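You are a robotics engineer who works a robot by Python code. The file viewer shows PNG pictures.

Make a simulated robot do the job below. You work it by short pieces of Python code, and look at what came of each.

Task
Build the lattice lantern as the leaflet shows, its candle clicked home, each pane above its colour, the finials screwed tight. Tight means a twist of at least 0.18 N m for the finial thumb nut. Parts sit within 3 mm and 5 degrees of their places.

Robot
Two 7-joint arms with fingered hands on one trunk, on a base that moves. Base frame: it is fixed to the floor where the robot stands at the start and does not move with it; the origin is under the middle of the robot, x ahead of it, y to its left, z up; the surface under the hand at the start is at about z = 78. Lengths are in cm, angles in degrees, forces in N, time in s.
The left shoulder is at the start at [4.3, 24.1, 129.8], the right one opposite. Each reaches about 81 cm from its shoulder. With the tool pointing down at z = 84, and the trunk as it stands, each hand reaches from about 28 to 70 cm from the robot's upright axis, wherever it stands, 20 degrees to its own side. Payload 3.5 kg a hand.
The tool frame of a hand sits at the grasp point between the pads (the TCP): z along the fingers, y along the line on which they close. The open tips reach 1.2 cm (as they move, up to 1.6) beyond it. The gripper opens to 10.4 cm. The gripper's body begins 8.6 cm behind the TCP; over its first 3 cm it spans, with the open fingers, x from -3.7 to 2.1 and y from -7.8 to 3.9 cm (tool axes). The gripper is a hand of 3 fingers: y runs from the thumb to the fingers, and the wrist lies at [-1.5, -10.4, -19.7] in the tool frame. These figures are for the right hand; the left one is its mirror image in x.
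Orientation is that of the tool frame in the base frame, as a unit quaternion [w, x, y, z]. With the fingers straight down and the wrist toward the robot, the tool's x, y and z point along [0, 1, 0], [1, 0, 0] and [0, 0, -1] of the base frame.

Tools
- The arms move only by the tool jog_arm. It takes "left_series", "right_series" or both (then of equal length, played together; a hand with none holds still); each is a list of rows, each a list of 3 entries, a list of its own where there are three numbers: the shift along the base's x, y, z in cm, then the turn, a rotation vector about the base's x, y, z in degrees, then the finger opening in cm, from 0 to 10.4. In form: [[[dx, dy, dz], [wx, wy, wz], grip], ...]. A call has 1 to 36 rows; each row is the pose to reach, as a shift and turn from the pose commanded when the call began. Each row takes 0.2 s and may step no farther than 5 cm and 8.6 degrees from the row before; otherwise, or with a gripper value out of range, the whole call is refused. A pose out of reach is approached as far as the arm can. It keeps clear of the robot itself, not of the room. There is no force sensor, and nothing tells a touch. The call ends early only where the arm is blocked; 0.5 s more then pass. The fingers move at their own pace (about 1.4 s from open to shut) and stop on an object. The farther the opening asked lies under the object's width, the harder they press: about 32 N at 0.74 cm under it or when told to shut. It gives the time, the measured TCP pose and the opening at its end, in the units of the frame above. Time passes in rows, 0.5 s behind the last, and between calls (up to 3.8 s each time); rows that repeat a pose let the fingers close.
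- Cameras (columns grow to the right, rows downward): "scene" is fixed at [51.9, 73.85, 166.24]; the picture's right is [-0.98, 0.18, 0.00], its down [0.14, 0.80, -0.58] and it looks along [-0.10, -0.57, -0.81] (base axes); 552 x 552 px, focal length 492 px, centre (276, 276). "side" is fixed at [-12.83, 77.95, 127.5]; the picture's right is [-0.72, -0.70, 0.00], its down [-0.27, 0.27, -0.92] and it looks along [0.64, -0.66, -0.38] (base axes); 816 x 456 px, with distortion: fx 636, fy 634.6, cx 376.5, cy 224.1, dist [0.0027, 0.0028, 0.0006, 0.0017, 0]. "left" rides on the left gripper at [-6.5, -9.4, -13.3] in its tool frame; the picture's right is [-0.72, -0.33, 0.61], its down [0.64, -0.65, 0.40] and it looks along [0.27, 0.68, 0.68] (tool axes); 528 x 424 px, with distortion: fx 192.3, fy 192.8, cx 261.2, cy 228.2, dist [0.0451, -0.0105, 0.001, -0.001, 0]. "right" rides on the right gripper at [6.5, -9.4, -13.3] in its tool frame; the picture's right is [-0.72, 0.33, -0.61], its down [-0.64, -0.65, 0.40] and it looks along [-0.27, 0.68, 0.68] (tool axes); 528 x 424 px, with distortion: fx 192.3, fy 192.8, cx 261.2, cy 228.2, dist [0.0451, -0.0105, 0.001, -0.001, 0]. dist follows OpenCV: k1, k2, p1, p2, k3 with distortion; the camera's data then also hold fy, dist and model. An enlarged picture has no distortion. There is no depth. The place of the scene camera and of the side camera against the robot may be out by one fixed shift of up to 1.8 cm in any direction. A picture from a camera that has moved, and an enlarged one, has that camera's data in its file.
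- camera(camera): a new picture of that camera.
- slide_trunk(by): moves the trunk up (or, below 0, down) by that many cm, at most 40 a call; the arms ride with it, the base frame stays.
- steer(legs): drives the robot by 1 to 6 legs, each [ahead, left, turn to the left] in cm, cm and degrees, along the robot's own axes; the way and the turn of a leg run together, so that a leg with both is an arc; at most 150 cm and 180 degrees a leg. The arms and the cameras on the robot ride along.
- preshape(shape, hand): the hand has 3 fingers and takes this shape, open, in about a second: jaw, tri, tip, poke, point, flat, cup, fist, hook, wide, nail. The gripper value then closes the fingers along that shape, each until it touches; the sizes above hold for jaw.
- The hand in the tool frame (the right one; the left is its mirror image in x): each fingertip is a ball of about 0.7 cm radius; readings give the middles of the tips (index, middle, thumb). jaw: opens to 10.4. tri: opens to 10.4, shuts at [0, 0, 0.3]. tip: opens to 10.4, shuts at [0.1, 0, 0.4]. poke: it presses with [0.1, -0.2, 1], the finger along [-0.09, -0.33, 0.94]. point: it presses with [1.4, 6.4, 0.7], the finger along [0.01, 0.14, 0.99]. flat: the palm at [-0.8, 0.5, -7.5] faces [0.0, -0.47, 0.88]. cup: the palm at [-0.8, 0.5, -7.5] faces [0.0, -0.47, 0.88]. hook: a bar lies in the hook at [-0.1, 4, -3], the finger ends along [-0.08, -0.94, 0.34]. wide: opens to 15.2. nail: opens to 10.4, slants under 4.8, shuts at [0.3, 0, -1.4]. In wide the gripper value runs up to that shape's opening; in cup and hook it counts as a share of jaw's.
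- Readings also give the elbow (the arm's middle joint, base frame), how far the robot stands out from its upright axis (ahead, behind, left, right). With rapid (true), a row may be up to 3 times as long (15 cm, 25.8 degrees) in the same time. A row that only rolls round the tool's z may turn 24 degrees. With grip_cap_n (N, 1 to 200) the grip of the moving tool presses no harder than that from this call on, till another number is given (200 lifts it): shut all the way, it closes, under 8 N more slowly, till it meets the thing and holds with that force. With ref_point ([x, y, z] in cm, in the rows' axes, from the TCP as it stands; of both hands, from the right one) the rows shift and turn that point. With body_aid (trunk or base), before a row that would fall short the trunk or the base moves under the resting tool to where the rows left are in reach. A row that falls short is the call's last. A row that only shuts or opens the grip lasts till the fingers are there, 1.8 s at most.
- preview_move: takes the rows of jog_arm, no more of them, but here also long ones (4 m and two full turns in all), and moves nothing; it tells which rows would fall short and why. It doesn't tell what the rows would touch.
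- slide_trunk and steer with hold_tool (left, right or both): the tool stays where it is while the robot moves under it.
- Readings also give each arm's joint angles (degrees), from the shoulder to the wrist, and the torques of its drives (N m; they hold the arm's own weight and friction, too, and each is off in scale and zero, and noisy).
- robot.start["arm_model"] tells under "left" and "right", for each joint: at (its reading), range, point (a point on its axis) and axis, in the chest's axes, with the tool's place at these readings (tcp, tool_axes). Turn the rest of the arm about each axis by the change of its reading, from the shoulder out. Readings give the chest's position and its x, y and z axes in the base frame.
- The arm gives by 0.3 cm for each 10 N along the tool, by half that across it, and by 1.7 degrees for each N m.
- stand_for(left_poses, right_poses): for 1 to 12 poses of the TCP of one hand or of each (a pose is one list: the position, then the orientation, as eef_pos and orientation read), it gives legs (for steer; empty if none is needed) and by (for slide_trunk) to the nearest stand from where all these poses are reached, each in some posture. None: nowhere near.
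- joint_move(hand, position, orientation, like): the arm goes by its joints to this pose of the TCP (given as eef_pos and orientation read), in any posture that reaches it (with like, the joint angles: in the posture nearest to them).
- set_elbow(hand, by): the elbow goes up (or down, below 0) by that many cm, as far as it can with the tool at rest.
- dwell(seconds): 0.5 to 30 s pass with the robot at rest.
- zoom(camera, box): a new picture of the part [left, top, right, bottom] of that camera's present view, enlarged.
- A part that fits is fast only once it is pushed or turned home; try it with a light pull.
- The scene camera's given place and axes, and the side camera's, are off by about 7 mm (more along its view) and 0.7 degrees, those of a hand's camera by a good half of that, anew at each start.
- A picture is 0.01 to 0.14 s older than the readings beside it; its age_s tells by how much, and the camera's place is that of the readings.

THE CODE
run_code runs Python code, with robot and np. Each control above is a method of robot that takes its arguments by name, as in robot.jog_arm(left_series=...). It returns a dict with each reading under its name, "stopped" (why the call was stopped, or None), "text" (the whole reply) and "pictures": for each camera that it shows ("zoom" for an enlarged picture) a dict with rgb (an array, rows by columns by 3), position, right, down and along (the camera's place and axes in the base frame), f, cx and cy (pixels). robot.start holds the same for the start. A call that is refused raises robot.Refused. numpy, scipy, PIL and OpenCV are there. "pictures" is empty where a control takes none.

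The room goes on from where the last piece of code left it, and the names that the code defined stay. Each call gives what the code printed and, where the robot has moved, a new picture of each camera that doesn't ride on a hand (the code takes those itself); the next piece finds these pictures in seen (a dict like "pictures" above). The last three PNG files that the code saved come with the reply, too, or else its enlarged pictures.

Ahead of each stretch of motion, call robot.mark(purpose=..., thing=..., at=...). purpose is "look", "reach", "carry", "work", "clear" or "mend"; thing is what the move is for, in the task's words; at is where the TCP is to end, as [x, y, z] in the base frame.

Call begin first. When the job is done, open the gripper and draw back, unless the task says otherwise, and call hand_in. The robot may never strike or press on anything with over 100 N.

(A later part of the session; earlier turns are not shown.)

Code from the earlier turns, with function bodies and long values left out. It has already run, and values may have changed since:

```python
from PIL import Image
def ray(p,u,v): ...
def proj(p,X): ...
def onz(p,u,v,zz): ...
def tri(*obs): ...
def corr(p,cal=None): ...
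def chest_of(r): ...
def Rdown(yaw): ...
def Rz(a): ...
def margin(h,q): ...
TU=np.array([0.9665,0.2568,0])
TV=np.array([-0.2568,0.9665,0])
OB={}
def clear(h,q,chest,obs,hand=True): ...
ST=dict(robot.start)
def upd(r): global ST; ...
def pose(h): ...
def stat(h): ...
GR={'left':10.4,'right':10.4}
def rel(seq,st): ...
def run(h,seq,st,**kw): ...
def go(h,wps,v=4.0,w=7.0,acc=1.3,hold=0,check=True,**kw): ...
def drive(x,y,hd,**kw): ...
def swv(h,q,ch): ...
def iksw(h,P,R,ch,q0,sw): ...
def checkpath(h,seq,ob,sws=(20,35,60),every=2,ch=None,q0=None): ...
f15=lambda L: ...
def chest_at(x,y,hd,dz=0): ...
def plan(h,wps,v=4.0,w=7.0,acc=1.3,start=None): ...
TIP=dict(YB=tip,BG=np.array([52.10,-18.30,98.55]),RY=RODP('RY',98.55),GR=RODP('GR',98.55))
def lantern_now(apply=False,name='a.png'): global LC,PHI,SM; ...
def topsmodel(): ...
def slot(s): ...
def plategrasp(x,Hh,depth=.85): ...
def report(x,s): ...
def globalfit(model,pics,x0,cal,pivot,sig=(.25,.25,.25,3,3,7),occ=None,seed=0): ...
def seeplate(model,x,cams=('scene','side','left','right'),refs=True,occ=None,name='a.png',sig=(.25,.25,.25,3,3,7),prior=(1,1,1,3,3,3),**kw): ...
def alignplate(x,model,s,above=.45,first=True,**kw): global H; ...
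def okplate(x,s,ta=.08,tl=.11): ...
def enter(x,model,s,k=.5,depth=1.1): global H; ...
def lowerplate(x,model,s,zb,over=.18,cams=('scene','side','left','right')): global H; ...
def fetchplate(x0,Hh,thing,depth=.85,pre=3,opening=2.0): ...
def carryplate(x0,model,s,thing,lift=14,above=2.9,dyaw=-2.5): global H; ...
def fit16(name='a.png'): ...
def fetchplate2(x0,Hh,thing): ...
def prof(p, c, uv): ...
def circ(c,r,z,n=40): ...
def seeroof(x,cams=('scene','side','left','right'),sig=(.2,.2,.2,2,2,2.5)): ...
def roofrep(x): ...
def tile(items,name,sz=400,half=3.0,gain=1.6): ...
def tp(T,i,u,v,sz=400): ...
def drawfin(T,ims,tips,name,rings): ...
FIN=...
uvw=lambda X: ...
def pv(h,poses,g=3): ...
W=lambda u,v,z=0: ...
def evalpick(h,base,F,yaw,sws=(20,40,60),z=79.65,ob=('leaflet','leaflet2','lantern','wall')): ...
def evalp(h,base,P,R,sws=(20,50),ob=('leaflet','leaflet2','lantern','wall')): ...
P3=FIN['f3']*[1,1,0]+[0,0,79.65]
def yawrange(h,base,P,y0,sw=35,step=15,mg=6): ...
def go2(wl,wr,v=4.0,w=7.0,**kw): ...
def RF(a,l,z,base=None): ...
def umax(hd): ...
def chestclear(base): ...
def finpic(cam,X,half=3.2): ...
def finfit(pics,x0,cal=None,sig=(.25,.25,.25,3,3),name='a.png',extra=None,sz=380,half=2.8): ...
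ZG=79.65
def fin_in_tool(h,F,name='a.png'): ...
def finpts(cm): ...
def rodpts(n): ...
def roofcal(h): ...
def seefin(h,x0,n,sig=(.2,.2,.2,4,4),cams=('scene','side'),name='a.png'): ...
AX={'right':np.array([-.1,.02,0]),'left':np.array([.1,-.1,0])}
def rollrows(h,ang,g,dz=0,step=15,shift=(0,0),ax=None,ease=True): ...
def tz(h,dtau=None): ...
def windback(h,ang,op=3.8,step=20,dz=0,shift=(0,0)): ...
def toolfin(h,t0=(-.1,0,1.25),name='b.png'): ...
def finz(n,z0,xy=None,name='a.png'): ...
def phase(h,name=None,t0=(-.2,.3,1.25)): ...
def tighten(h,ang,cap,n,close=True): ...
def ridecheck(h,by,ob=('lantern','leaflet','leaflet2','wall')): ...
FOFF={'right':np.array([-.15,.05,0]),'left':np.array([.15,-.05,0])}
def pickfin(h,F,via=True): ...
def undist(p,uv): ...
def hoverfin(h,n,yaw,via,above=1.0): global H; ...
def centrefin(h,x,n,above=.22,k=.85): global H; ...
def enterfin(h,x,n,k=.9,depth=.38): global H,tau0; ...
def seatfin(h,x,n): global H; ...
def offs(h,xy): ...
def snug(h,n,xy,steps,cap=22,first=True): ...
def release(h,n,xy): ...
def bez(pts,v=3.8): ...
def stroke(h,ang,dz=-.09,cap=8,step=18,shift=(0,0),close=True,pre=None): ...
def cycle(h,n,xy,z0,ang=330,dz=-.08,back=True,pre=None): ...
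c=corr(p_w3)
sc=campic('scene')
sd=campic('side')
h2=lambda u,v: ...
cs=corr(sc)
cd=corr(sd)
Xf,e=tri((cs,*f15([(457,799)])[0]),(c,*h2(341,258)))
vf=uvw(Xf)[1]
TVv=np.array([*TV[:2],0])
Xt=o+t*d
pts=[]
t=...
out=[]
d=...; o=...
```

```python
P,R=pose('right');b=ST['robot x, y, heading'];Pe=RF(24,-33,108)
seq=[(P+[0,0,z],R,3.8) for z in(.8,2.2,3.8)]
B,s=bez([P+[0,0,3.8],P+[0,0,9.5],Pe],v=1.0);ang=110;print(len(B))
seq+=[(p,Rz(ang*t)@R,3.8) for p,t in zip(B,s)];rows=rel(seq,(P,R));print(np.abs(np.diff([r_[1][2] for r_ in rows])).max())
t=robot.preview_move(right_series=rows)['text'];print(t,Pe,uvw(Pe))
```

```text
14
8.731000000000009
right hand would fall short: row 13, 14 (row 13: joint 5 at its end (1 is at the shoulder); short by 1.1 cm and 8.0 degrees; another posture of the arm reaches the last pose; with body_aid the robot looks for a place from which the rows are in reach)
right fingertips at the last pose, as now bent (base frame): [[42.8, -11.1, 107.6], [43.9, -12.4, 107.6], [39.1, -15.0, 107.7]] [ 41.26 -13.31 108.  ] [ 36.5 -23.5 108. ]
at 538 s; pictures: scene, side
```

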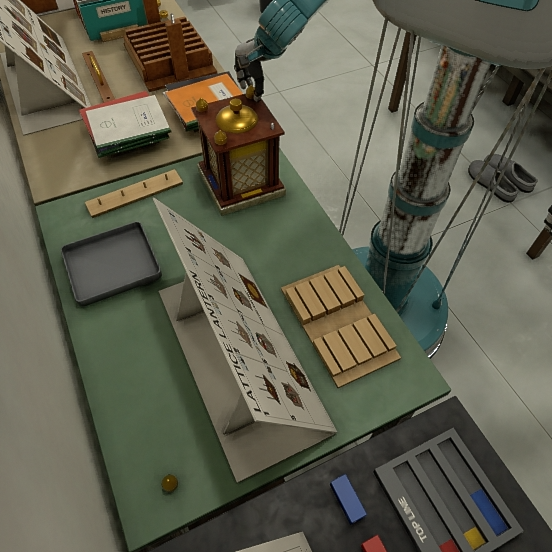

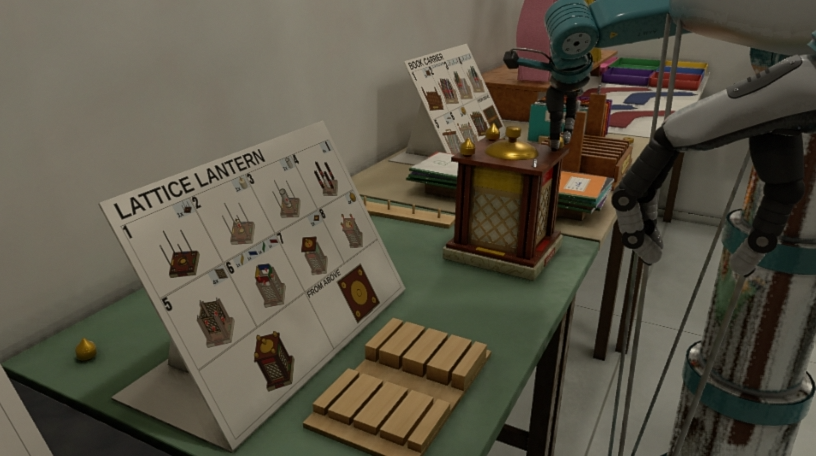

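```python
import inspect
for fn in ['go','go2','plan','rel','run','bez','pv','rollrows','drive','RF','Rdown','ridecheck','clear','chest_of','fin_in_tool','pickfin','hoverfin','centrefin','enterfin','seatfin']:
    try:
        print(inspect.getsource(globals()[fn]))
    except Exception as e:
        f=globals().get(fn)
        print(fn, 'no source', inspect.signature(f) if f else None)
stat()
```

```text
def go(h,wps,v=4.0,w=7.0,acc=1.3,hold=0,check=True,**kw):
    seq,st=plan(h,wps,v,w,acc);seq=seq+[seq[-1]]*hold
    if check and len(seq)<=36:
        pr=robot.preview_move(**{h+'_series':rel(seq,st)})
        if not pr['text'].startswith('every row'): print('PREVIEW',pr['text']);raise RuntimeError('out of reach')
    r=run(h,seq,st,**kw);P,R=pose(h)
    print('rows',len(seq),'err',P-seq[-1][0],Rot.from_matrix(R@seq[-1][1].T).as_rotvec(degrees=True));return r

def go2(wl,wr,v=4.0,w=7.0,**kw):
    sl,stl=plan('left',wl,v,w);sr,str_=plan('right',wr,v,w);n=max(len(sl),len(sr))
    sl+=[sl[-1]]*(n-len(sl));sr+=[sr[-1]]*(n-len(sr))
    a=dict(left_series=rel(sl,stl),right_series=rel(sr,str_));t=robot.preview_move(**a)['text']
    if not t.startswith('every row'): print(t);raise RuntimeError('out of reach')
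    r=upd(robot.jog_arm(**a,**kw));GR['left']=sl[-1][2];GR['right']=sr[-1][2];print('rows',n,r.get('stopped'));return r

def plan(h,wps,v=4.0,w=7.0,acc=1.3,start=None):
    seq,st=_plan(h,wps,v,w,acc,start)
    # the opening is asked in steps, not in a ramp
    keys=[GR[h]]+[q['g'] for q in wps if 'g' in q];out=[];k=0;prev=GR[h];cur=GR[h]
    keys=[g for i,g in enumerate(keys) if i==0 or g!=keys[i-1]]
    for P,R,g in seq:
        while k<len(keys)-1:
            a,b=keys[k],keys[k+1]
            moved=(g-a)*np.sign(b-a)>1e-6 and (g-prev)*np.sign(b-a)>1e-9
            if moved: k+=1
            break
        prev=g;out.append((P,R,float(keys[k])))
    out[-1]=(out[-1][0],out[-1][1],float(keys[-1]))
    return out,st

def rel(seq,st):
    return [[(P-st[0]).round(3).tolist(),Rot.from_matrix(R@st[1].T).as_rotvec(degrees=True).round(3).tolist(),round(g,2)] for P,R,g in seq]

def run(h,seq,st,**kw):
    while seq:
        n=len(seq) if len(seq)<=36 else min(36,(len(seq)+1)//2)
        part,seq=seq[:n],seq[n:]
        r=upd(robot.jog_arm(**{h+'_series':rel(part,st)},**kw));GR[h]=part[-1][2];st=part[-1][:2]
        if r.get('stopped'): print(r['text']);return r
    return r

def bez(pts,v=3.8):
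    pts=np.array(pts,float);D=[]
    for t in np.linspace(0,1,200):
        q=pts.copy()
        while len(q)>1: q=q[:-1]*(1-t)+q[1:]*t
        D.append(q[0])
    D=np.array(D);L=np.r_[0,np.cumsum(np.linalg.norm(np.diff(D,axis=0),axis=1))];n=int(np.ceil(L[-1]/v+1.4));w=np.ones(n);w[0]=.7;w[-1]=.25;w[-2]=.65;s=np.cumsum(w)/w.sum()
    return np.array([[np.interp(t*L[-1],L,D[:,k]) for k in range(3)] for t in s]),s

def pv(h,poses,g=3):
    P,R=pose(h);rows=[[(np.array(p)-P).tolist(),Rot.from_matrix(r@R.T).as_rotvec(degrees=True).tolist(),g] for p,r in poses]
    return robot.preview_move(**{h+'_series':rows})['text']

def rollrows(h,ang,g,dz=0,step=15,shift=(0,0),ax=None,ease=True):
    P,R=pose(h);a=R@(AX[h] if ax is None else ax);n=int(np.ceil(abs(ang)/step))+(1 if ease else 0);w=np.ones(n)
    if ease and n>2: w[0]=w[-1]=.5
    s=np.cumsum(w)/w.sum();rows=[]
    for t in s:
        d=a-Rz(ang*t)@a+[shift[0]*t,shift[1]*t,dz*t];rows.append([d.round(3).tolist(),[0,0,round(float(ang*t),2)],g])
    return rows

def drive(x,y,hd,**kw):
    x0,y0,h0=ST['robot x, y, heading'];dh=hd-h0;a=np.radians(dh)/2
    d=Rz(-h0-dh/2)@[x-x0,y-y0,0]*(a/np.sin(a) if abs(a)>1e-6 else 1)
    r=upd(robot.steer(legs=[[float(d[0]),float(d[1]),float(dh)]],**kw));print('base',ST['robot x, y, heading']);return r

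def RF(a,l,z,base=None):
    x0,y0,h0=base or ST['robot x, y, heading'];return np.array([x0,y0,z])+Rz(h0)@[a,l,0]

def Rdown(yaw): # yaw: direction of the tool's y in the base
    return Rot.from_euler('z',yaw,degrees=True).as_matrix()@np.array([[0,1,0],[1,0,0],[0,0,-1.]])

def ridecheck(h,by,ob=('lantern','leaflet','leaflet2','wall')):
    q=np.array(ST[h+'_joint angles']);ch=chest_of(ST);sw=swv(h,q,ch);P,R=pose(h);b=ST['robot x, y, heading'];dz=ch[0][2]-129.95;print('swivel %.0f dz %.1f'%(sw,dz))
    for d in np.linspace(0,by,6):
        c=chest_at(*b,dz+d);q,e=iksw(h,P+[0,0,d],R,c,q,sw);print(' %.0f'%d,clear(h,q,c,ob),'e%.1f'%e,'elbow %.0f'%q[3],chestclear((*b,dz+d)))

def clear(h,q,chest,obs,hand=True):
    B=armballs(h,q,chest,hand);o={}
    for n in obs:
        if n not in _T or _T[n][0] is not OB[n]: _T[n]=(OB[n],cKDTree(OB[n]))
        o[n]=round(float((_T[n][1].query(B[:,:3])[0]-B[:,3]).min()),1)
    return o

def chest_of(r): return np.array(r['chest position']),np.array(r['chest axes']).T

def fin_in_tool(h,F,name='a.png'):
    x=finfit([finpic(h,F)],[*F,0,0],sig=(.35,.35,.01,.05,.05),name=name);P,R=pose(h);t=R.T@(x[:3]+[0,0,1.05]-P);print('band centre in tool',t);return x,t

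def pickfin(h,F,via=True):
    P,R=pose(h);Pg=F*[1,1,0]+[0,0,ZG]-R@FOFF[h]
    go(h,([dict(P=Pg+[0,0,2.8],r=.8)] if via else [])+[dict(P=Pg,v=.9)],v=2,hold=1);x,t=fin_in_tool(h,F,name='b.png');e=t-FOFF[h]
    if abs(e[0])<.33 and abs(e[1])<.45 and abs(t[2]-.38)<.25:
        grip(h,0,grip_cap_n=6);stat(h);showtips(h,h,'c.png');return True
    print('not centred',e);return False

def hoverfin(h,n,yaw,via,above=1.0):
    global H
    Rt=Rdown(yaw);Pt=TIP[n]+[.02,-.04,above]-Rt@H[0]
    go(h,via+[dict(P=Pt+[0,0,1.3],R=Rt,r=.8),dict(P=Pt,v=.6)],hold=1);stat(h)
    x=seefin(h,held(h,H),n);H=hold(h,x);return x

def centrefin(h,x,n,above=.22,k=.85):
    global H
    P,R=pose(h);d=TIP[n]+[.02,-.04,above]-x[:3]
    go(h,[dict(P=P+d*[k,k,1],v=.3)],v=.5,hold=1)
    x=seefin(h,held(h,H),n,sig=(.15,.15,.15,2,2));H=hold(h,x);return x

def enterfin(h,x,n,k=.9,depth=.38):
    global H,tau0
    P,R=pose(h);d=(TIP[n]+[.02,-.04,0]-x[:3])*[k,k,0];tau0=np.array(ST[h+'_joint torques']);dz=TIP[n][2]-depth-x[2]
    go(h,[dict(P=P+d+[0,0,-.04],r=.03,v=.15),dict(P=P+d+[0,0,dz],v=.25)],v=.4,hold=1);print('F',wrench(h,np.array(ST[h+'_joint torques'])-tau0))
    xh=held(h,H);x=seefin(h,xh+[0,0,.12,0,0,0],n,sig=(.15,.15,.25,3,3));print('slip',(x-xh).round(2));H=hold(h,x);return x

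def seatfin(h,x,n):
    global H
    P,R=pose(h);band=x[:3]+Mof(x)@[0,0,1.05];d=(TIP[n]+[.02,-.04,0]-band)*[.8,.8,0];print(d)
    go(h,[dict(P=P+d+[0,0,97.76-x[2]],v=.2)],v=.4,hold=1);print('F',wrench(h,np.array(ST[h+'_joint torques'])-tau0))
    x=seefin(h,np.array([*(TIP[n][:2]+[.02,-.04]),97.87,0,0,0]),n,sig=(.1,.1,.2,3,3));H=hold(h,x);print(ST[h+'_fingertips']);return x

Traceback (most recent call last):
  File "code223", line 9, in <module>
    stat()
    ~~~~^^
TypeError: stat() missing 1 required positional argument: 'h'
at 538 s; pictures: none, as the robot has not moved
```

```python
stat('right');stat('left');print(AX,FOFF,ZG,TIP,FIN,GR)
```

```text
right t 538.5 P [ 40.02 -22.58  98.74] yaw -70.08 ztilt [0. 0.] w 3.88 elbow [15.03, -31.04, 126.15] 
   q [-23.4, 6.1, 3.4, 103.1, 153.2, 94.9, -65.9] tau [0.65, 1.84, 1.19, 3.89, -0.47, 0.24, 0.0] 
   tips [[0.54, 2.6, 0.4], [-1.12, 2.6, 0.4], [-0.04, -2.69, 0.29]] chest [1.08, -6.41, 154.91] base [1.04, -6.45, 44.3]
left t 538.5 P [ -0.71  32.44 108.97] yaw 18.55 ztilt [0.79 0.7 ] w 4.07 elbow [-36.49, 25.41, 139.0] 
   q [-32.7, 57.7, -12.7, 124.8, 24.0, -35.5, 19.7] tau [1.47, 7.41, 2.61, 3.72, -0.03, 0.63, -0.03] 
   tips [[-0.54, 2.8, 0.39], [1.11, 2.85, 0.43], [0.01, -2.92, 0.37]] chest [1.08, -6.41, 154.91] base [1.04, -6.45, 44.3]
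{'right': array([-0.07, -0.08,  0.  ]), 'left': array([ 0.1, -0.1,  0. ])} {'right': array([-0.15,  0.05,  0.  ]), 'left': array([ 0.15, -0.05,  0.  ])} 79.65 {'YB': array([48.59, -8.22, 98.55]), 'BG': array([ 51.35, -19.55,  98.55]), 'RY': array([ 37.31, -11.05,  98.55]), 'GR': array([ 40.06, -22.35,  98.55])} {'f4': array([63.28,  0.  , 78.22]), 'f2': array([72.76, 20.85, 78.22]), 'f1': array([78.97, 21.24, 78.22]), 'f3': array([65.65, 52.51, 78.22])} {'left': 4.2, 'right': 3.8}
at 538 s; pictures: none, as the robot has not moved
```

```python
a=robot.camera(camera='scene')['pictures']['scene']['rgb'];b=robot.camera(camera='side')['pictures']['side']['rgb']
Image.fromarray(np.asarray(a)).resize((1104,1104),Image.LANCZOS).save('a.png');Image.fromarray(np.asarray(b)).resize((1632,912),Image.LANCZOS).save('b.png')
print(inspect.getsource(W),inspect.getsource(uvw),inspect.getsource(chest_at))
```

```text
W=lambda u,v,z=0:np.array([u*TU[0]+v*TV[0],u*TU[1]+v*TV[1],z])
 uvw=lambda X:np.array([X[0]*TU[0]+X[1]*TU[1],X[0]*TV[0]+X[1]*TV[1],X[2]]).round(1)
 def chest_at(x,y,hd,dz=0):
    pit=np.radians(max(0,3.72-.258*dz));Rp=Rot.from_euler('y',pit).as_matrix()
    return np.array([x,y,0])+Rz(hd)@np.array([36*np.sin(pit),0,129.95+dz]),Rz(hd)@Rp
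at 538 s; pictures: a.png, b.png
```

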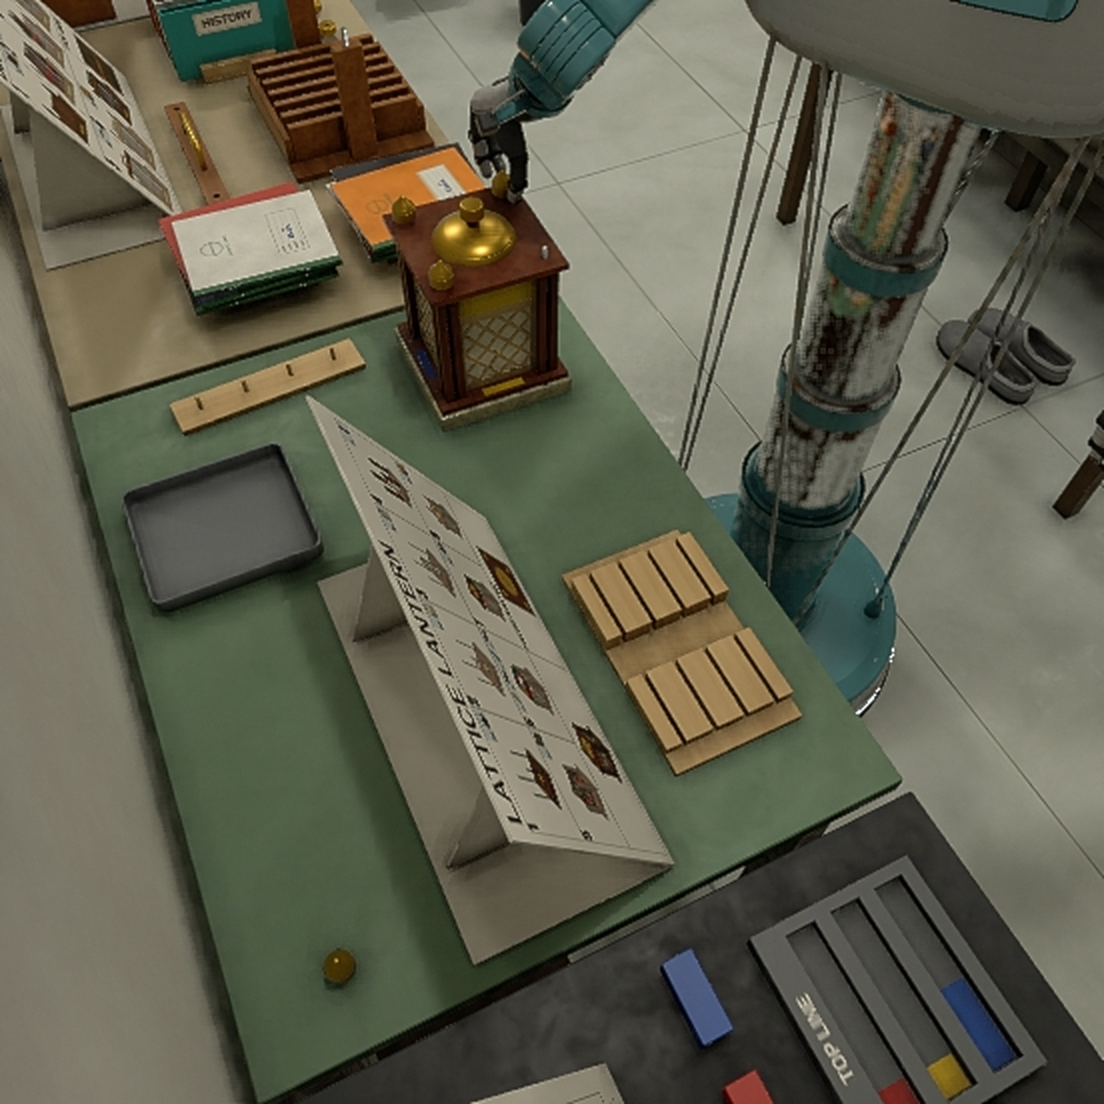

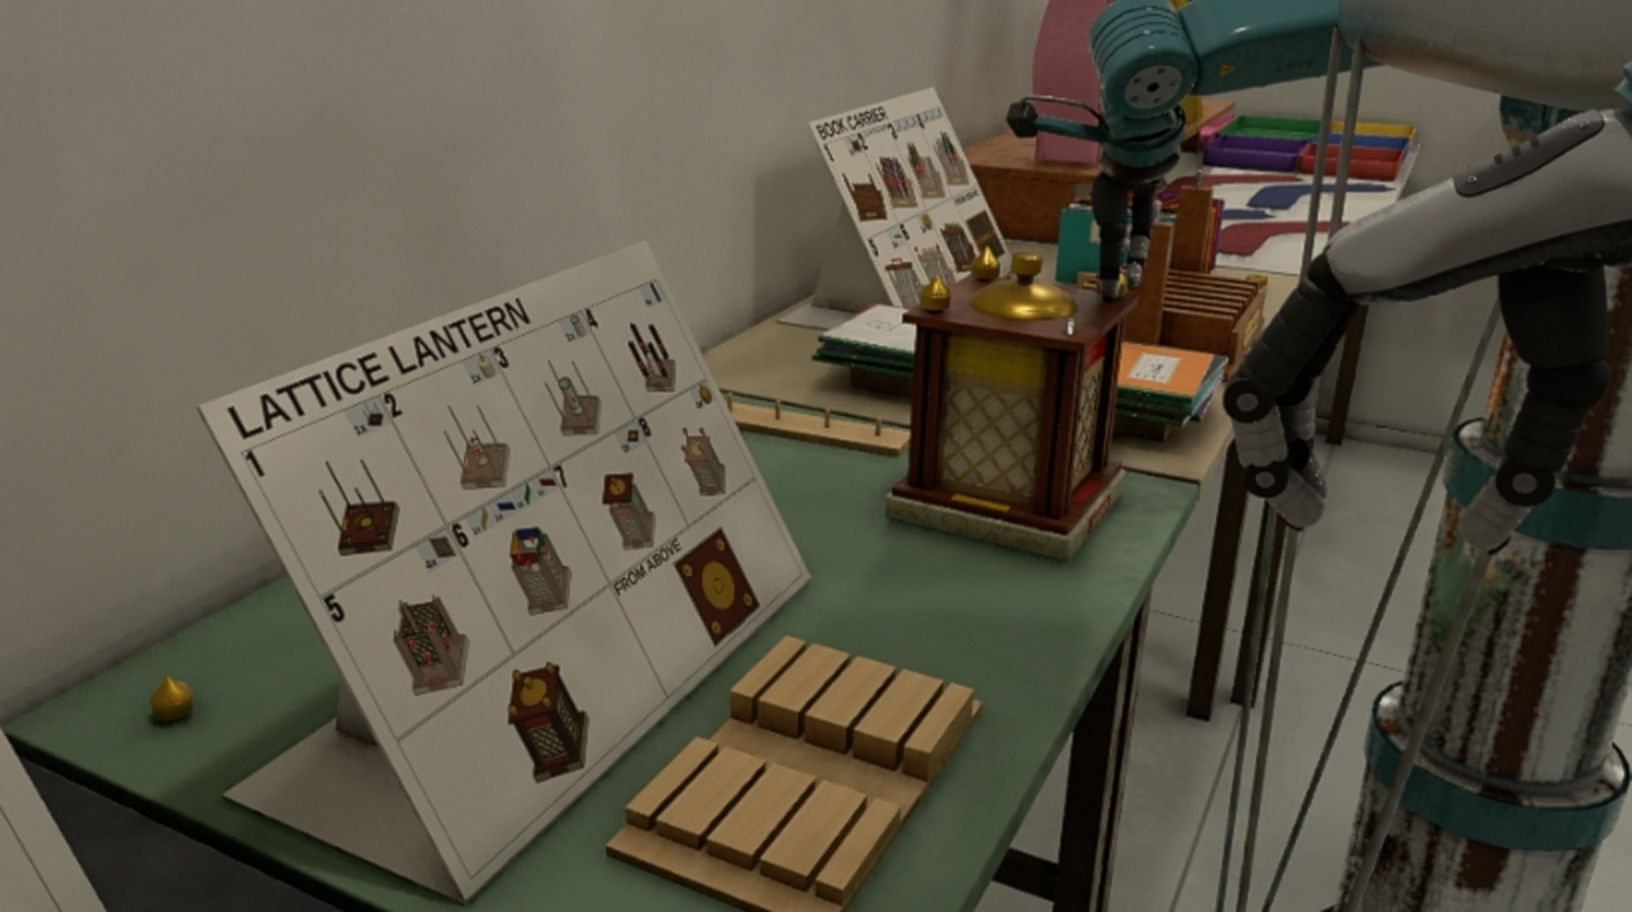

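```python
h='right';P,R=pose(h);print(TU,TV)
def clearpath(end,turn,lift=3.8):
    P,R=pose(h)
    pts,s=bez([P,P+[0,0,lift+3],P+[0,0,9.5],end],v=3.2)
    seq=[]
    k0=next(i for i,p in enumerate(pts) if p[2]>P[2]+lift)
    n=len(pts)-k0
    for i,p in enumerate(pts):
        f=max(0,(i-k0+1)/n);seq.append((p,Rz(turn*f)@R,3.8))
    return seq
for end,turn in[(RF(22,-34,108),40),(RF(22,-34,108),30),(RF(18,-36,108),30)]:
    seq=clearpath(end,turn);rows=rel(seq,(P,R));print(len(rows),rows);print(robot.preview_move(right_series=rows)['text'])
```

```text
[0.97 0.26 0.  ] [-0.26  0.97  0.  ]
6 [[[0.001, 0.011, 2.179], [0.0, 0.0, 0.0], 3.8], [[0.016, 0.23, 5.281], [0.0, 0.0, 8.0], 3.8], [[0.109, 1.526, 8.043], [0.0, 0.0, 16.0], 3.8], [[0.312, 4.372, 9.162], [0.0, 0.0, 24.0], 3.8], [[0.456, 6.386, 9.274], [0.0, 0.0, 32.0], 3.8], [[0.511, 7.162, 9.26], [0.0, 0.0, 40.0], 3.8]]
every row is in reach
right fingertips at the last pose, as now bent (base frame): [[43.0, -16.2, 107.6], [42.2, -17.6, 107.6], [38.1, -14.0, 107.7]]
6 [[[0.001, 0.011, 2.179], [0.0, 0.0, 0.0], 3.8], [[0.016, 0.23, 5.281], [0.0, 0.0, 6.0], 3.8], [[0.109, 1.526, 8.043], [0.0, 0.0, 12.0], 3.8], [[0.312, 4.372, 9.162], [0.0, 0.0, 18.0], 3.8], [[0.456, 6.386, 9.274], [0.0, 0.0, 24.0], 3.8], [[0.511, 7.162, 9.26], [0.0, 0.0, 30.0], 3.8]]
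every row is in reach
right fingertips at the last pose, as now bent (base frame): [[42.9, -16.6, 107.6], [41.8, -17.9, 107.6], [38.4, -13.6, 107.7]]
5 [[[-0.001, 0.004, 2.147], [0.0, 0.0, 0.0], 3.8], [[-0.029, 0.09, 5.213], [0.0, 0.0, 7.5], 3.8], [[-0.227, 0.698, 8.192], [0.0, 0.0, 15.0], 3.8], [[-0.718, 2.208, 9.252], [0.0, 0.0, 22.5], 3.8], [[-0.955, 2.937, 9.26], [0.0, 0.0, 30.0], 3.8]]
every row is in reach
right fingertips at the last pose, as now bent (base frame): [[41.4, -20.8, 107.6], [40.3, -22.1, 107.6], [37.0, -17.9, 107.7]]
at 538 s; pictures: scene, side
```

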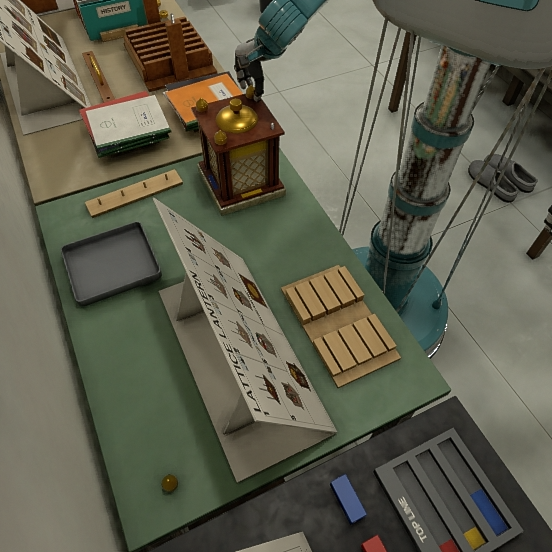

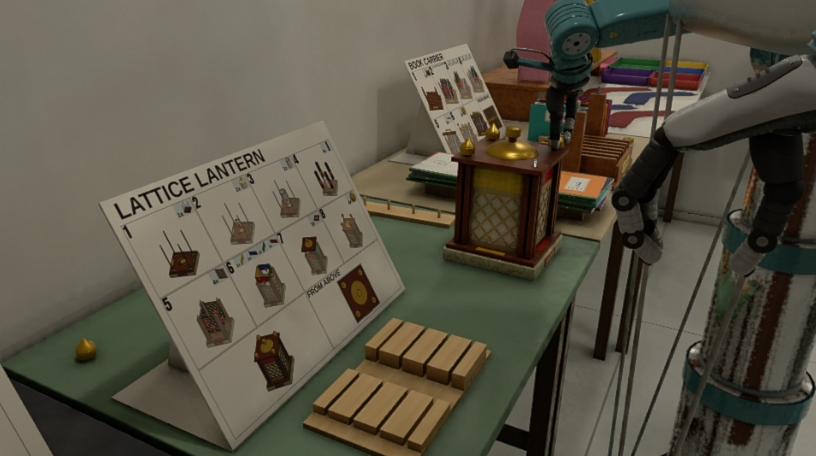

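```python
h='right';P,R=pose(h);end=RF(18,-36,108)
robot.mark(purpose='clear',thing='finial',at=end.tolist())
seq=clearpath(end,30);r=run(h,seq,(P,R));stat(h);lantern_now(name=None)
assert not r.get('stopped')
B=W(.3,31);print(B)
robot.mark(purpose='reach',thing='finial',at=(FIN['f3']+[0,0,1.4]).tolist())
r=drive(B[0],B[1],-40);print(r['text'][:400]);stat('left');stat('right')
```

```text
right t 539.9 P [ 39.11 -19.67 107.78] yaw -39.84 ztilt [0.21 0.1 ] w 3.92 elbow [13.88, -37.06, 128.6] 
   q [-33.8, 13.5, -3.9, 128.3, 151.9, 95.7, -87.3] tau [-1.08, 1.4, 0.98, 4.38, -0.46, 0.05, 0.02] 
   tips [[0.54, 2.6, 0.4], [-1.12, 2.6, 0.4], [-0.04, -2.69, 0.29]] chest [1.08, -6.46, 154.93] base [1.04, -6.45, 44.3]
lantern [ 44.36 -15.3   13.71] moved [-0.   -0.   -0.02] ['Y', 'B'] 0.02
[-7.67 30.04  0.  ]
base [-8.14, 28.94, -38.5]
time: 544.1
left_eef_pos: [29.82, 35.19, 109.04]
left_orientation: [0.007, 0.975, 0.223, 0.006]
left_width: 4.07
left_shape: jaw
left_fingertips: [[-0.54, 2.8, 0.39], [1.11, 2.85, 0.43], [0.01, -2.92, 0.37]]
left_joint angles: [-32.7, 57.7, -12.7, 124.8, 24.0, -35.5, 19.7]
left_joint torques: [1.17, 7.06, 2.45, 4.05, 0.05, 0.66, 0.01]
left_elbow: [18.43, 69.92, 139.24]
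right_eef_pos: [-16.88, -10.
left t 544.1 P [ 29.82  35.19 109.04] yaw -64.24 ztilt [ 0.85 -0.63] w 4.07 elbow [18.43, 69.92, 139.24] 
   q [-32.7, 57.7, -12.7, 124.8, 24.0, -35.5, 19.7] tau [1.17, 7.06, 2.45, 4.05, 0.05, 0.66, 0.01] 
   tips [[-0.54, 2.8, 0.39], [1.11, 2.85, 0.43], [0.01, -2.92, 0.37]] chest [-8.37, 28.74, 154.87] base [-8.14, 28.94, -38.5]
right t 544.1 P [-16.88 -10.73 107.85] yaw -122.88 ztilt [ 0.08 -0.14] w 3.92 elbow [-37.25, 11.78, 128.95] 
   q [-33.9, 13.5, -3.8, 128.4, 151.9, 95.7, -87.2] tau [-0.67, 1.35, 1.26, 4.11, -0.49, -0.02, -0.01] 
   tips [[0.54, 2.6, 0.4], [-1.12, 2.6, 0.4], [-0.04, -2.69, 0.29]] chest [-8.37, 28.74, 154.87] base [-8.14, 28.94, -38.5]
at 544 s; pictures: scene, side, 2855_zoom.png
```

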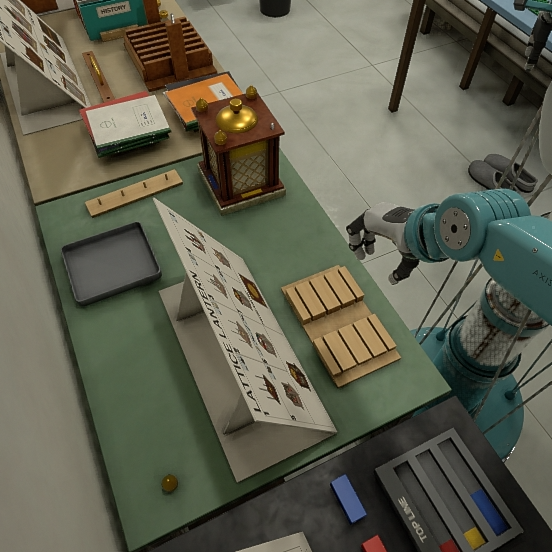

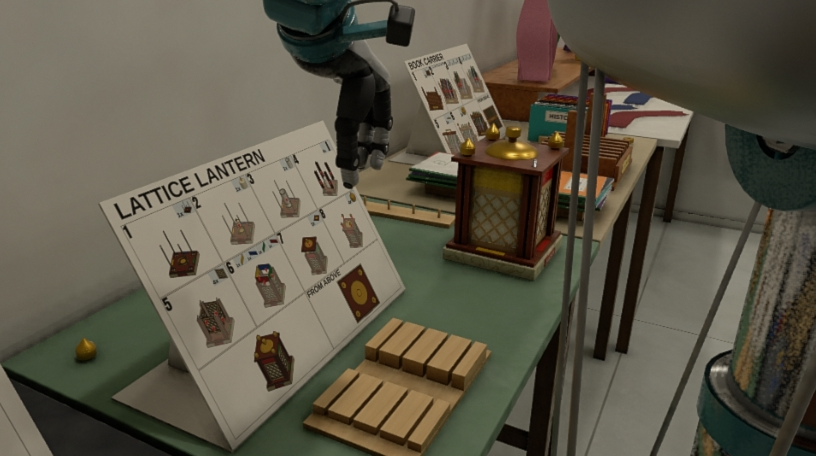

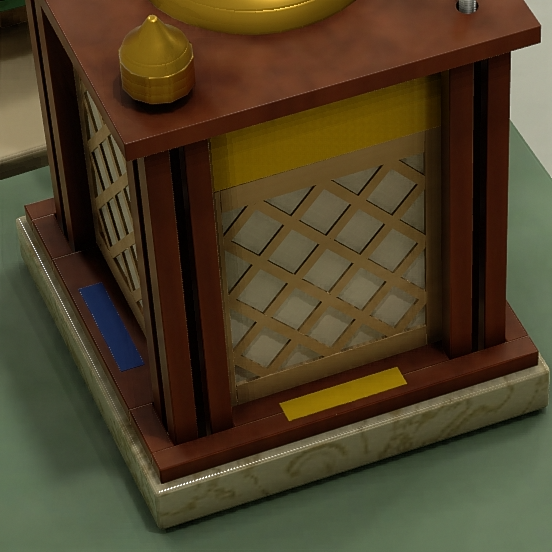

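```python
b=ST['robot x, y, heading'];print(uvw([b[0],b[1],0]));F=FIN['f3']
x=finfit([finpic('scene',F),finpic('side',F)],[*F,0,0],sig=(.35,.35,.01,.05,.05),name='a.png');print(x)
obs=['leaflet','leaflet2','wall']
for dz in(-8,-5,-3,0,3):
  for yaw in(-51,-41,-31,-21,-11):
    o=[]
    for sw in(30,50,70,90):
        ch=chest_at(*b,dz);Pg=F*[1,1,0]+[0,0,ZG]
        q,e=iksw('left',Pg,Rdown(yaw),ch,[40,20,-20,60,10,-30,10],sw)
        c=clear('left',q,ch,obs);o.append(('!' if e>.1 else '')+'%s m%d el%d sw%d'%(list(c.values()),margin('left',q),q[3],swv('left',q,ch)))
    print(dz,yaw,' | '.join(o))
```

```text
[-0.4 30.1  0. ]
finial [65.66 52.51 78.23  0.01 -0.  ] score 0.065
[65.66 52.51 78.23  0.01 -0.    0.  ]
-8 -51 [2.3, 0.8, 7.5] m36 el38 sw31 | [3.0, 0.8, 7.5] m36 el38 sw49 | [3.5, 0.7, 7.5] m36 el38 sw69 | [3.7, 0.7, 7.5] m36 el38 sw89
-8 -41 [2.2, 1.4, 7.3] m48 el50 sw29 | [3.1, 1.2, 7.3] m48 el50 sw49 | [3.7, 1.1, 7.3] m48 el50 sw69 | [3.9, 1.2, 7.3] m48 el50 sw89
-8 -31 [1.6, 2.4, 7.2] m52 el58 sw30 | [2.3, 2.4, 7.2] m56 el58 sw49 | [2.3, 2.3, 7.2] m56 el58 sw69 | [2.3, 2.2, 7.2] m56 el58 sw89
-8 -21 [0.3, 3.8, 7.1] m54 el64 sw30 | [0.3, 3.8, 7.1] m62 el64 sw49 | [0.3, 3.8, 7.1] m62 el64 sw69 | [0.3, 3.7, 7.1] m62 el64 sw88
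-8 -11 [-0.6, 5.5, 7.1] m55 el68 sw30 | [-0.3, 5.5, 7.1] m63 el68 sw51 | [-0.3, 5.3, 7.1] m66 el68 sw69 | [-0.3, 5.3, 7.1] m66 el68 sw89
-5 -51 [1.3, 1.1, 7.5] m18 el20 sw29 | [1.6, 1.1, 7.5] m18 el20 sw49 | [1.8, 1.1, 7.5] m18 el20 sw69 | [1.8, 1.1, 7.5] m18 el20 sw89
-5 -41 [1.8, 1.5, 7.3] m37 el39 sw30 | [2.4, 1.4, 7.3] m37 el39 sw49 | [2.9, 1.3, 7.3] m37 el39 sw69 | [3.0, 1.3, 7.3] m37 el39 sw89
-5 -31 [1.3, 2.4, 7.2] m47 el49 sw30 | [2.0, 2.4, 7.2] m47 el49 sw49 | [2.3, 2.4, 7.2] m47 el49 sw69 | [2.3, 2.4, 7.2] m47 el49 sw88
-5 -21 [0.3, 3.8, 7.1] m54 el56 sw29 | [0.3, 3.8, 7.1] m54 el56 sw49 | [0.3, 3.8, 7.1] m54 el56 sw69 | [0.3, 3.8, 7.1] m54 el56 sw89
-5 -11 [-0.8, 5.5, 7.1] m59 el61 sw30 | [-0.3, 5.5, 7.1] m59 el61 sw50 | [-0.3, 5.5, 7.1] m59 el61 sw69 | [-0.3, 5.4, 7.1] m59 el61 sw89
-3 -51 ![1.3, 1.5, 8.5] m16 el18 sw62 | ![1.3, 1.5, 8.5] m16 el18 sw62 | ![1.3, 1.5, 8.5] m16 el18 sw62 | ![1.3, 1.5, 8.5] m16 el18 sw62
-3 -41 [1.3, 1.5, 7.3] m26 el28 sw29 | [1.7, 1.5, 7.3] m26 el28 sw49 | [2.0, 1.5, 7.3] m26 el28 sw68 | [2.1, 1.5, 7.3] m26 el28 sw89
-3 -31 [1.0, 2.4, 7.2] m40 el42 sw29 | [1.6, 2.4, 7.2] m40 el42 sw49 | [2.0, 2.4, 7.2] m40 el42 sw69 | [2.2, 2.4, 7.2] m40 el42 sw89
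-3 -21 [0.1, 3.8, 7.1] m48 el50 sw29 | [0.3, 3.8, 7.1] m48 el50 sw49 | [0.3, 3.8, 7.1] m48 el50 sw69 | [0.3, 3.8, 7.1] m48 el50 sw89
-3 -11 [-0.9, 5.5, 7.1] m53 el55 sw29 | [-0.3, 5.5, 7.1] m53 el55 sw49 | [-0.3, 5.5, 7.1] m53 el55 sw69 | [-0.3, 5.5, 7.1] m53 el55 sw89
0 -51 ![1.1, 2.2, 10.6] m21 el23 sw65 | ![1.1, 2.2, 10.6] m21 el23 sw65 | ![1.1, 2.2, 10.6] m21 el23 sw65 | ![1.1, 2.2, 10.6] m21 el23 sw65
0 -41 ![-0.5, 2.1, 8.8] m2 el4 sw-125 | ![-0.5, 2.1, 8.8] m2 el4 sw-125 | ![-0.5, 2.1, 8.8] m2 el4 sw-125 | ![-0.5, 2.1, 8.8] m2 el4 sw-125
0 -31 [0.3, 2.4, 7.2] m21 el23 sw29 | [0.6, 2.4, 7.2] m21 el23 sw50 | [0.8, 2.4, 7.2] m21 el23 sw69 | [0.9, 2.4, 7.2] m21 el23 sw89
0 -21 [-0.3, 3.8, 7.1] m35 el37 sw29 | [0.2, 3.8, 7.1] m35 el37 sw49 | [0.3, 3.8, 7.1] m35 el37 sw68 | [0.3, 3.8, 7.1] m35 el37 sw89
0 -11 [-1.2, 5.5, 7.1] m42 el44 sw31 | [-0.8, 5.5, 7.1] m42 el44 sw49 | [-0.5, 5.5, 7.1] m42 el44 sw69 | [-0.4, 5.5, 7.1] m42 el44 sw89
3 -51 ![-0.5, 3.0, 12.0] m7 el9 sw-120 | ![-0.5, 3.0, 12.0] m7 el9 sw-120 | ![-0.5, 3.0, 12.0] m7 el9 sw-120 | ![-0.5, 3.0, 12.0] m7 el9 sw-120
3 -41 ![-1.2, 3.5, 11.1] m0 el2 sw-126 | ![-1.2, 3.5, 11.1] m0 el2 sw-126 | ![-1.2, 3.5, 11.1] m0 el2 sw-126 | ![-1.2, 3.5, 11.1] m0 el2 sw-126
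3 -31 ![-0.3, 3.9, 9.5] m20 el22 sw64 | ![-0.3, 3.9, 9.5] m20 el22 sw64 | ![-0.3, 3.9, 9.5] m20 el22 sw64 | ![-0.3, 3.9, 9.5] m20 el22 sw64
3 -21 ![-1.3, 4.0, 7.4] m9 el11 sw166 | ![-1.3, 4.0, 7.4] m9 el11 sw166 | ![-1.3, 4.0, 7.4] m9 el11 sw166 | ![-1.3, 4.0, 7.4] m9 el11 sw166
3 -11 [-1.7, 5.5, 7.1] m24 el26 sw29 | [-1.5, 5.5, 7.1] m24 el26 sw49 | [-1.4, 5.5, 7.1] m24 el26 sw69 | [-1.3, 5.5, 7.1] m24 el26 sw89
at 544 s; pictures: a.png
```

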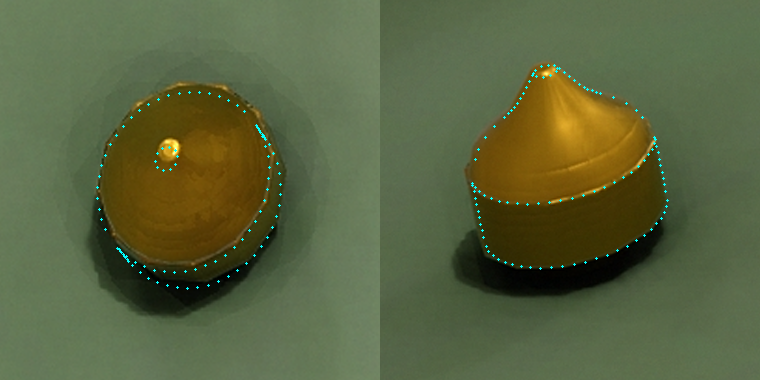

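```python
h='left';P,R=pose(h);print('swivel now',swv(h,np.array(ST['left_joint angles']),chest_of(ST)))
for yaw in(-33,-31,-28):
 for off in((2.5,0),(2.5,-1),(1.5,0),(3,-1.5)):
  for dzE in(-6,):
    Pa=F*[1,1,0]+W(*off)+[0,0,84.5+25-dzE];q=np.array(ST['left_joint angles']);o=[]
    for d in np.linspace(0,dzE-25,11):
        c=chest_at(*b,25+d);q,e=iksw(h,Pa+[0,0,d],Rdown(yaw),c,q if d else [40,20,-20,60,10,-30,10],70);cl=clear(h,q,c,obs)
        o.append('%.1f/%.1f'%(cl['leaflet'],cl['leaflet2'])+('!' if e>.1 else ''))
        if d==0: el0=q[3]
    print(yaw,off,' '.join(o),'elbow',round(el0),round(q[3]),'wall',cl['wall'])
```

```text
swivel now 87.20291245338177
-33 (2.5, 0) 20.0/25.1 17.7/22.4 15.6/19.9 13.9/17.5 11.4/15.3 8.6/13.5 5.9/12.2 3.6/10.8 2.5/8.7 3.3/6.8 3.2/4.3 elbow 35 49 wall 4.7
-33 (2.5, -1) 20.0/25.5 17.7/22.9 15.6/20.4 13.9/18.1 11.4/16.1 8.5/14.3 5.9/13.1 3.6/11.5 2.5/9.4 3.3/7.4 2.5/5.0 elbow 35 49 wall 4.7
-33 (1.5, 0) 19.4/24.9 17.0/22.2 14.8/19.7 13.0/17.3 11.1/15.1 8.2/13.2 5.3/11.9 2.8/10.6 1.5/8.4 2.5/6.6 3.2/4.3 elbow 43 54 wall 5.7
-33 (3, -1.5) 20.3/25.9 18.0/23.3 16.0/20.9 14.3/18.6 11.6/16.6 8.8/14.9 6.2/13.7 4.0/11.9 3.0/10.0 3.5/7.7 2.1/5.4 elbow 30 46 wall 4.3
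-31 (2.5, 0) 19.9/25.1 17.6/22.4 15.5/19.9 13.8/17.5 11.4/15.4 8.5/13.6 5.8/12.3 3.5/10.8 2.4/8.7 3.3/6.9 3.1/4.5 elbow 38 51 wall 4.7
-31 (2.5, -1) 19.9/25.6 17.6/23.0 15.5/20.5 13.8/18.2 11.4/16.1 8.5/14.4 5.8/13.1 3.5/11.5 2.4/9.5 3.3/7.5 2.3/5.1 elbow 38 51 wall 4.7
-31 (1.5, 0) 19.3/24.9 16.9/22.3 14.7/19.7 12.9/17.3 11.1/15.1 8.1/13.3 5.3/11.9 2.8/10.6 1.4/8.4 2.4/6.7 3.0/4.4 elbow 45 56 wall 5.7
-31 (3, -1.5) 20.2/25.9 17.9/23.3 15.9/20.9 14.2/18.6 11.6/16.6 8.7/15.0 6.1/13.8 3.9/11.9 2.9/10.0 3.3/7.8 2.0/5.5 elbow 33 48 wall 4.3
-28 (2.5, 0) 19.8/25.1 17.5/22.5 15.4/20.0 13.6/17.6 11.3/15.5 8.5/13.7 5.7/12.3 3.4/10.9 2.3/8.8 3.2/7.0 2.8/4.7 elbow 41 53 wall 4.7
-28 (2.5, -1) 19.8/25.6 17.5/23.0 15.4/20.5 13.6/18.2 11.3/16.2 8.5/14.5 5.7/13.2 3.4/11.5 2.3/9.5 3.2/7.6 2.0/5.4 elbow 41 53 wall 4.7
-28 (1.5, 0) 19.2/25.0 16.8/22.3 14.6/19.8 12.8/17.4 11.1/15.2 8.1/13.4 5.2/12.0 2.7/10.7 1.3/8.5 2.3/6.8 2.7/4.7 elbow 48 58 wall 5.7
-28 (3, -1.5) 20.1/26.0 17.8/23.4 15.8/21.0 14.1/18.7 11.5/16.7 8.7/15.1 6.0/13.8 3.8/12.0 2.8/10.1 3.0/8.0 1.7/5.7 elbow 37 51 wall 4.2
at 544 s; pictures: none, as the robot has not moved
```

```python
h='left';P,R=pose(h);Pa=F*[1,1,0]+W(2.5,0)+[0,0,115.5]
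robot.mark(purpose='reach',thing='finial',at=(F*[1,1,0]+[0,0,ZG]).tolist())
wps=[dict(P=(P+Pa)/2+[0,0,2],R=Rdown(-47),r=10),dict(P=Pa,R=Rdown(-31))]
seq,st=plan(h,wps,4.2,7);checkpath(h,seq,obs,sws=(60,85))
go(h,wps,v=4.2);stat(h);ridecheck(h,-31,ob=obs)
```

```text
60 23/21 18/27 16/38 14/54 12/62 7/46 5/34
85 23/21 18/27 16/36 14/47 12/67 7/46 5/34
rows 14 err [0.12 0.03 0.  ] [-0.07  0.36 -0.33]
left t 547.3 P [ 68.19  53.18 115.5 ] yaw -31.33 ztilt [-0.36 -0.07] w 4.07 elbow [33.13, 58.03, 142.48] 
   q [35.6, 56.9, -19.9, 33.3, 83.1, -48.4, -41.7] tau [7.15, 13.05, 2.13, 2.69, 0.4, 0.55, 0.01] 
   tips [[-0.54, 2.8, 0.39], [1.11, 2.85, 0.43], [0.01, -2.92, 0.37]] chest [-8.48, 28.48, 154.8] base [-8.14, 28.95, -38.6]
swivel 63 dz 24.9
 0 {'leaflet': 20.1, 'leaflet2': 25.1, 'wall': 4.5} e0.0 elbow 36 48.3
 -6 {'leaflet': 15.7, 'leaflet2': 20.0, 'wall': 4.6} e0.0 elbow 36 45.6
 -12 {'leaflet': 11.5, 'leaflet2': 15.5, 'wall': 4.5} e0.0 elbow 38 43.6
 -19 {'leaflet': 6.0, 'leaflet2': 12.3, 'wall': 4.5} e0.0 elbow 42 42.2
 -25 {'leaflet': 2.7, 'leaflet2': 8.8, 'wall': 4.5} e0.0 elbow 46 41.6
 -31 {'leaflet': 2.9, 'leaflet2': 4.5, 'wall': 4.5} e0.0 elbow 50 40.8
at 547 s; pictures: scene, side
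```

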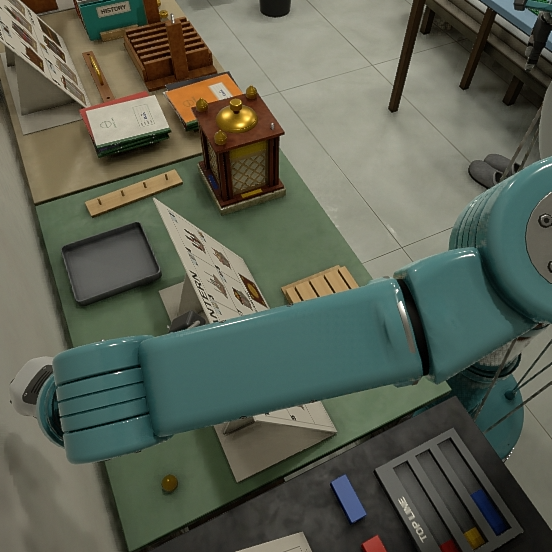

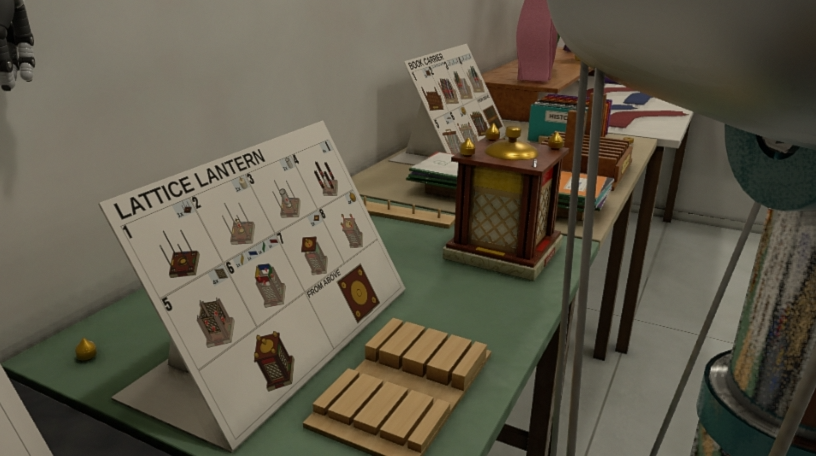

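```python
r=upd(robot.slide_trunk(by=-20));print(r.get('stopped'));stat('left');ridecheck('left',-11,ob=obs)
a=robot.camera(camera='scene')['pictures']['scene'];b_=robot.camera(camera='side')['pictures']['side'];c=robot.camera(camera='left')['pictures']['left']
Image.fromarray(np.asarray(c['rgb'])).resize((1056,848),Image.LANCZOS).save('c.png')
z=robot.zoom(camera='side',box=[0,0,360,400])['pictures']['zoom'];Image.fromarray(np.asarray(z['rgb'])).save('b.png')
z=robot.zoom(camera='scene',box=[60,280,332,552])['pictures']['zoom'];Image.fromarray(np.asarray(z['rgb'])).save('a.png')
```

```text
None
left t 550.3 P [68.08 53.15 95.58] yaw -31.18 ztilt [-0.26 -0.01] w 4.07 elbow [32.65, 58.09, 120.07] 
   q [28.6, 53.6, 1.8, 41.1, 68.0, -54.1, -39.5] tau [7.25, 13.18, 2.15, 3.55, 0.6, 0.53, -0.08] 
   tips [[-0.54, 2.8, 0.39], [1.11, 2.85, 0.43], [0.01, -2.92, 0.37]] chest [-7.41, 27.73, 134.73] base [-8.14, 28.95, -38.6]
swivel 49 dz 4.8
 0 {'leaflet': 4.9, 'leaflet2': 11.9, 'wall': 4.7} e0.0 elbow 45 42.0
 -2 {'leaflet': 3.4, 'leaflet2': 10.6, 'wall': 4.7} e0.0 elbow 46 41.8
 -4 {'leaflet': 2.6, 'leaflet2': 9.1, 'wall': 4.6} e0.0 elbow 47 41.6
 -7 {'leaflet': 2.7, 'leaflet2': 7.8, 'wall': 4.6} e0.0 elbow 49 41.4
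 -9 {'leaflet': 2.9, 'leaflet2': 6.2, 'wall': 4.6} e0.0 elbow 50 41.1
 -11 {'leaflet': 2.3, 'leaflet2': 4.5, 'wall': 4.6} e0.0 elbow 51 40.8
at 550 s; pictures: scene, side, c.png, b.png, a.png
```

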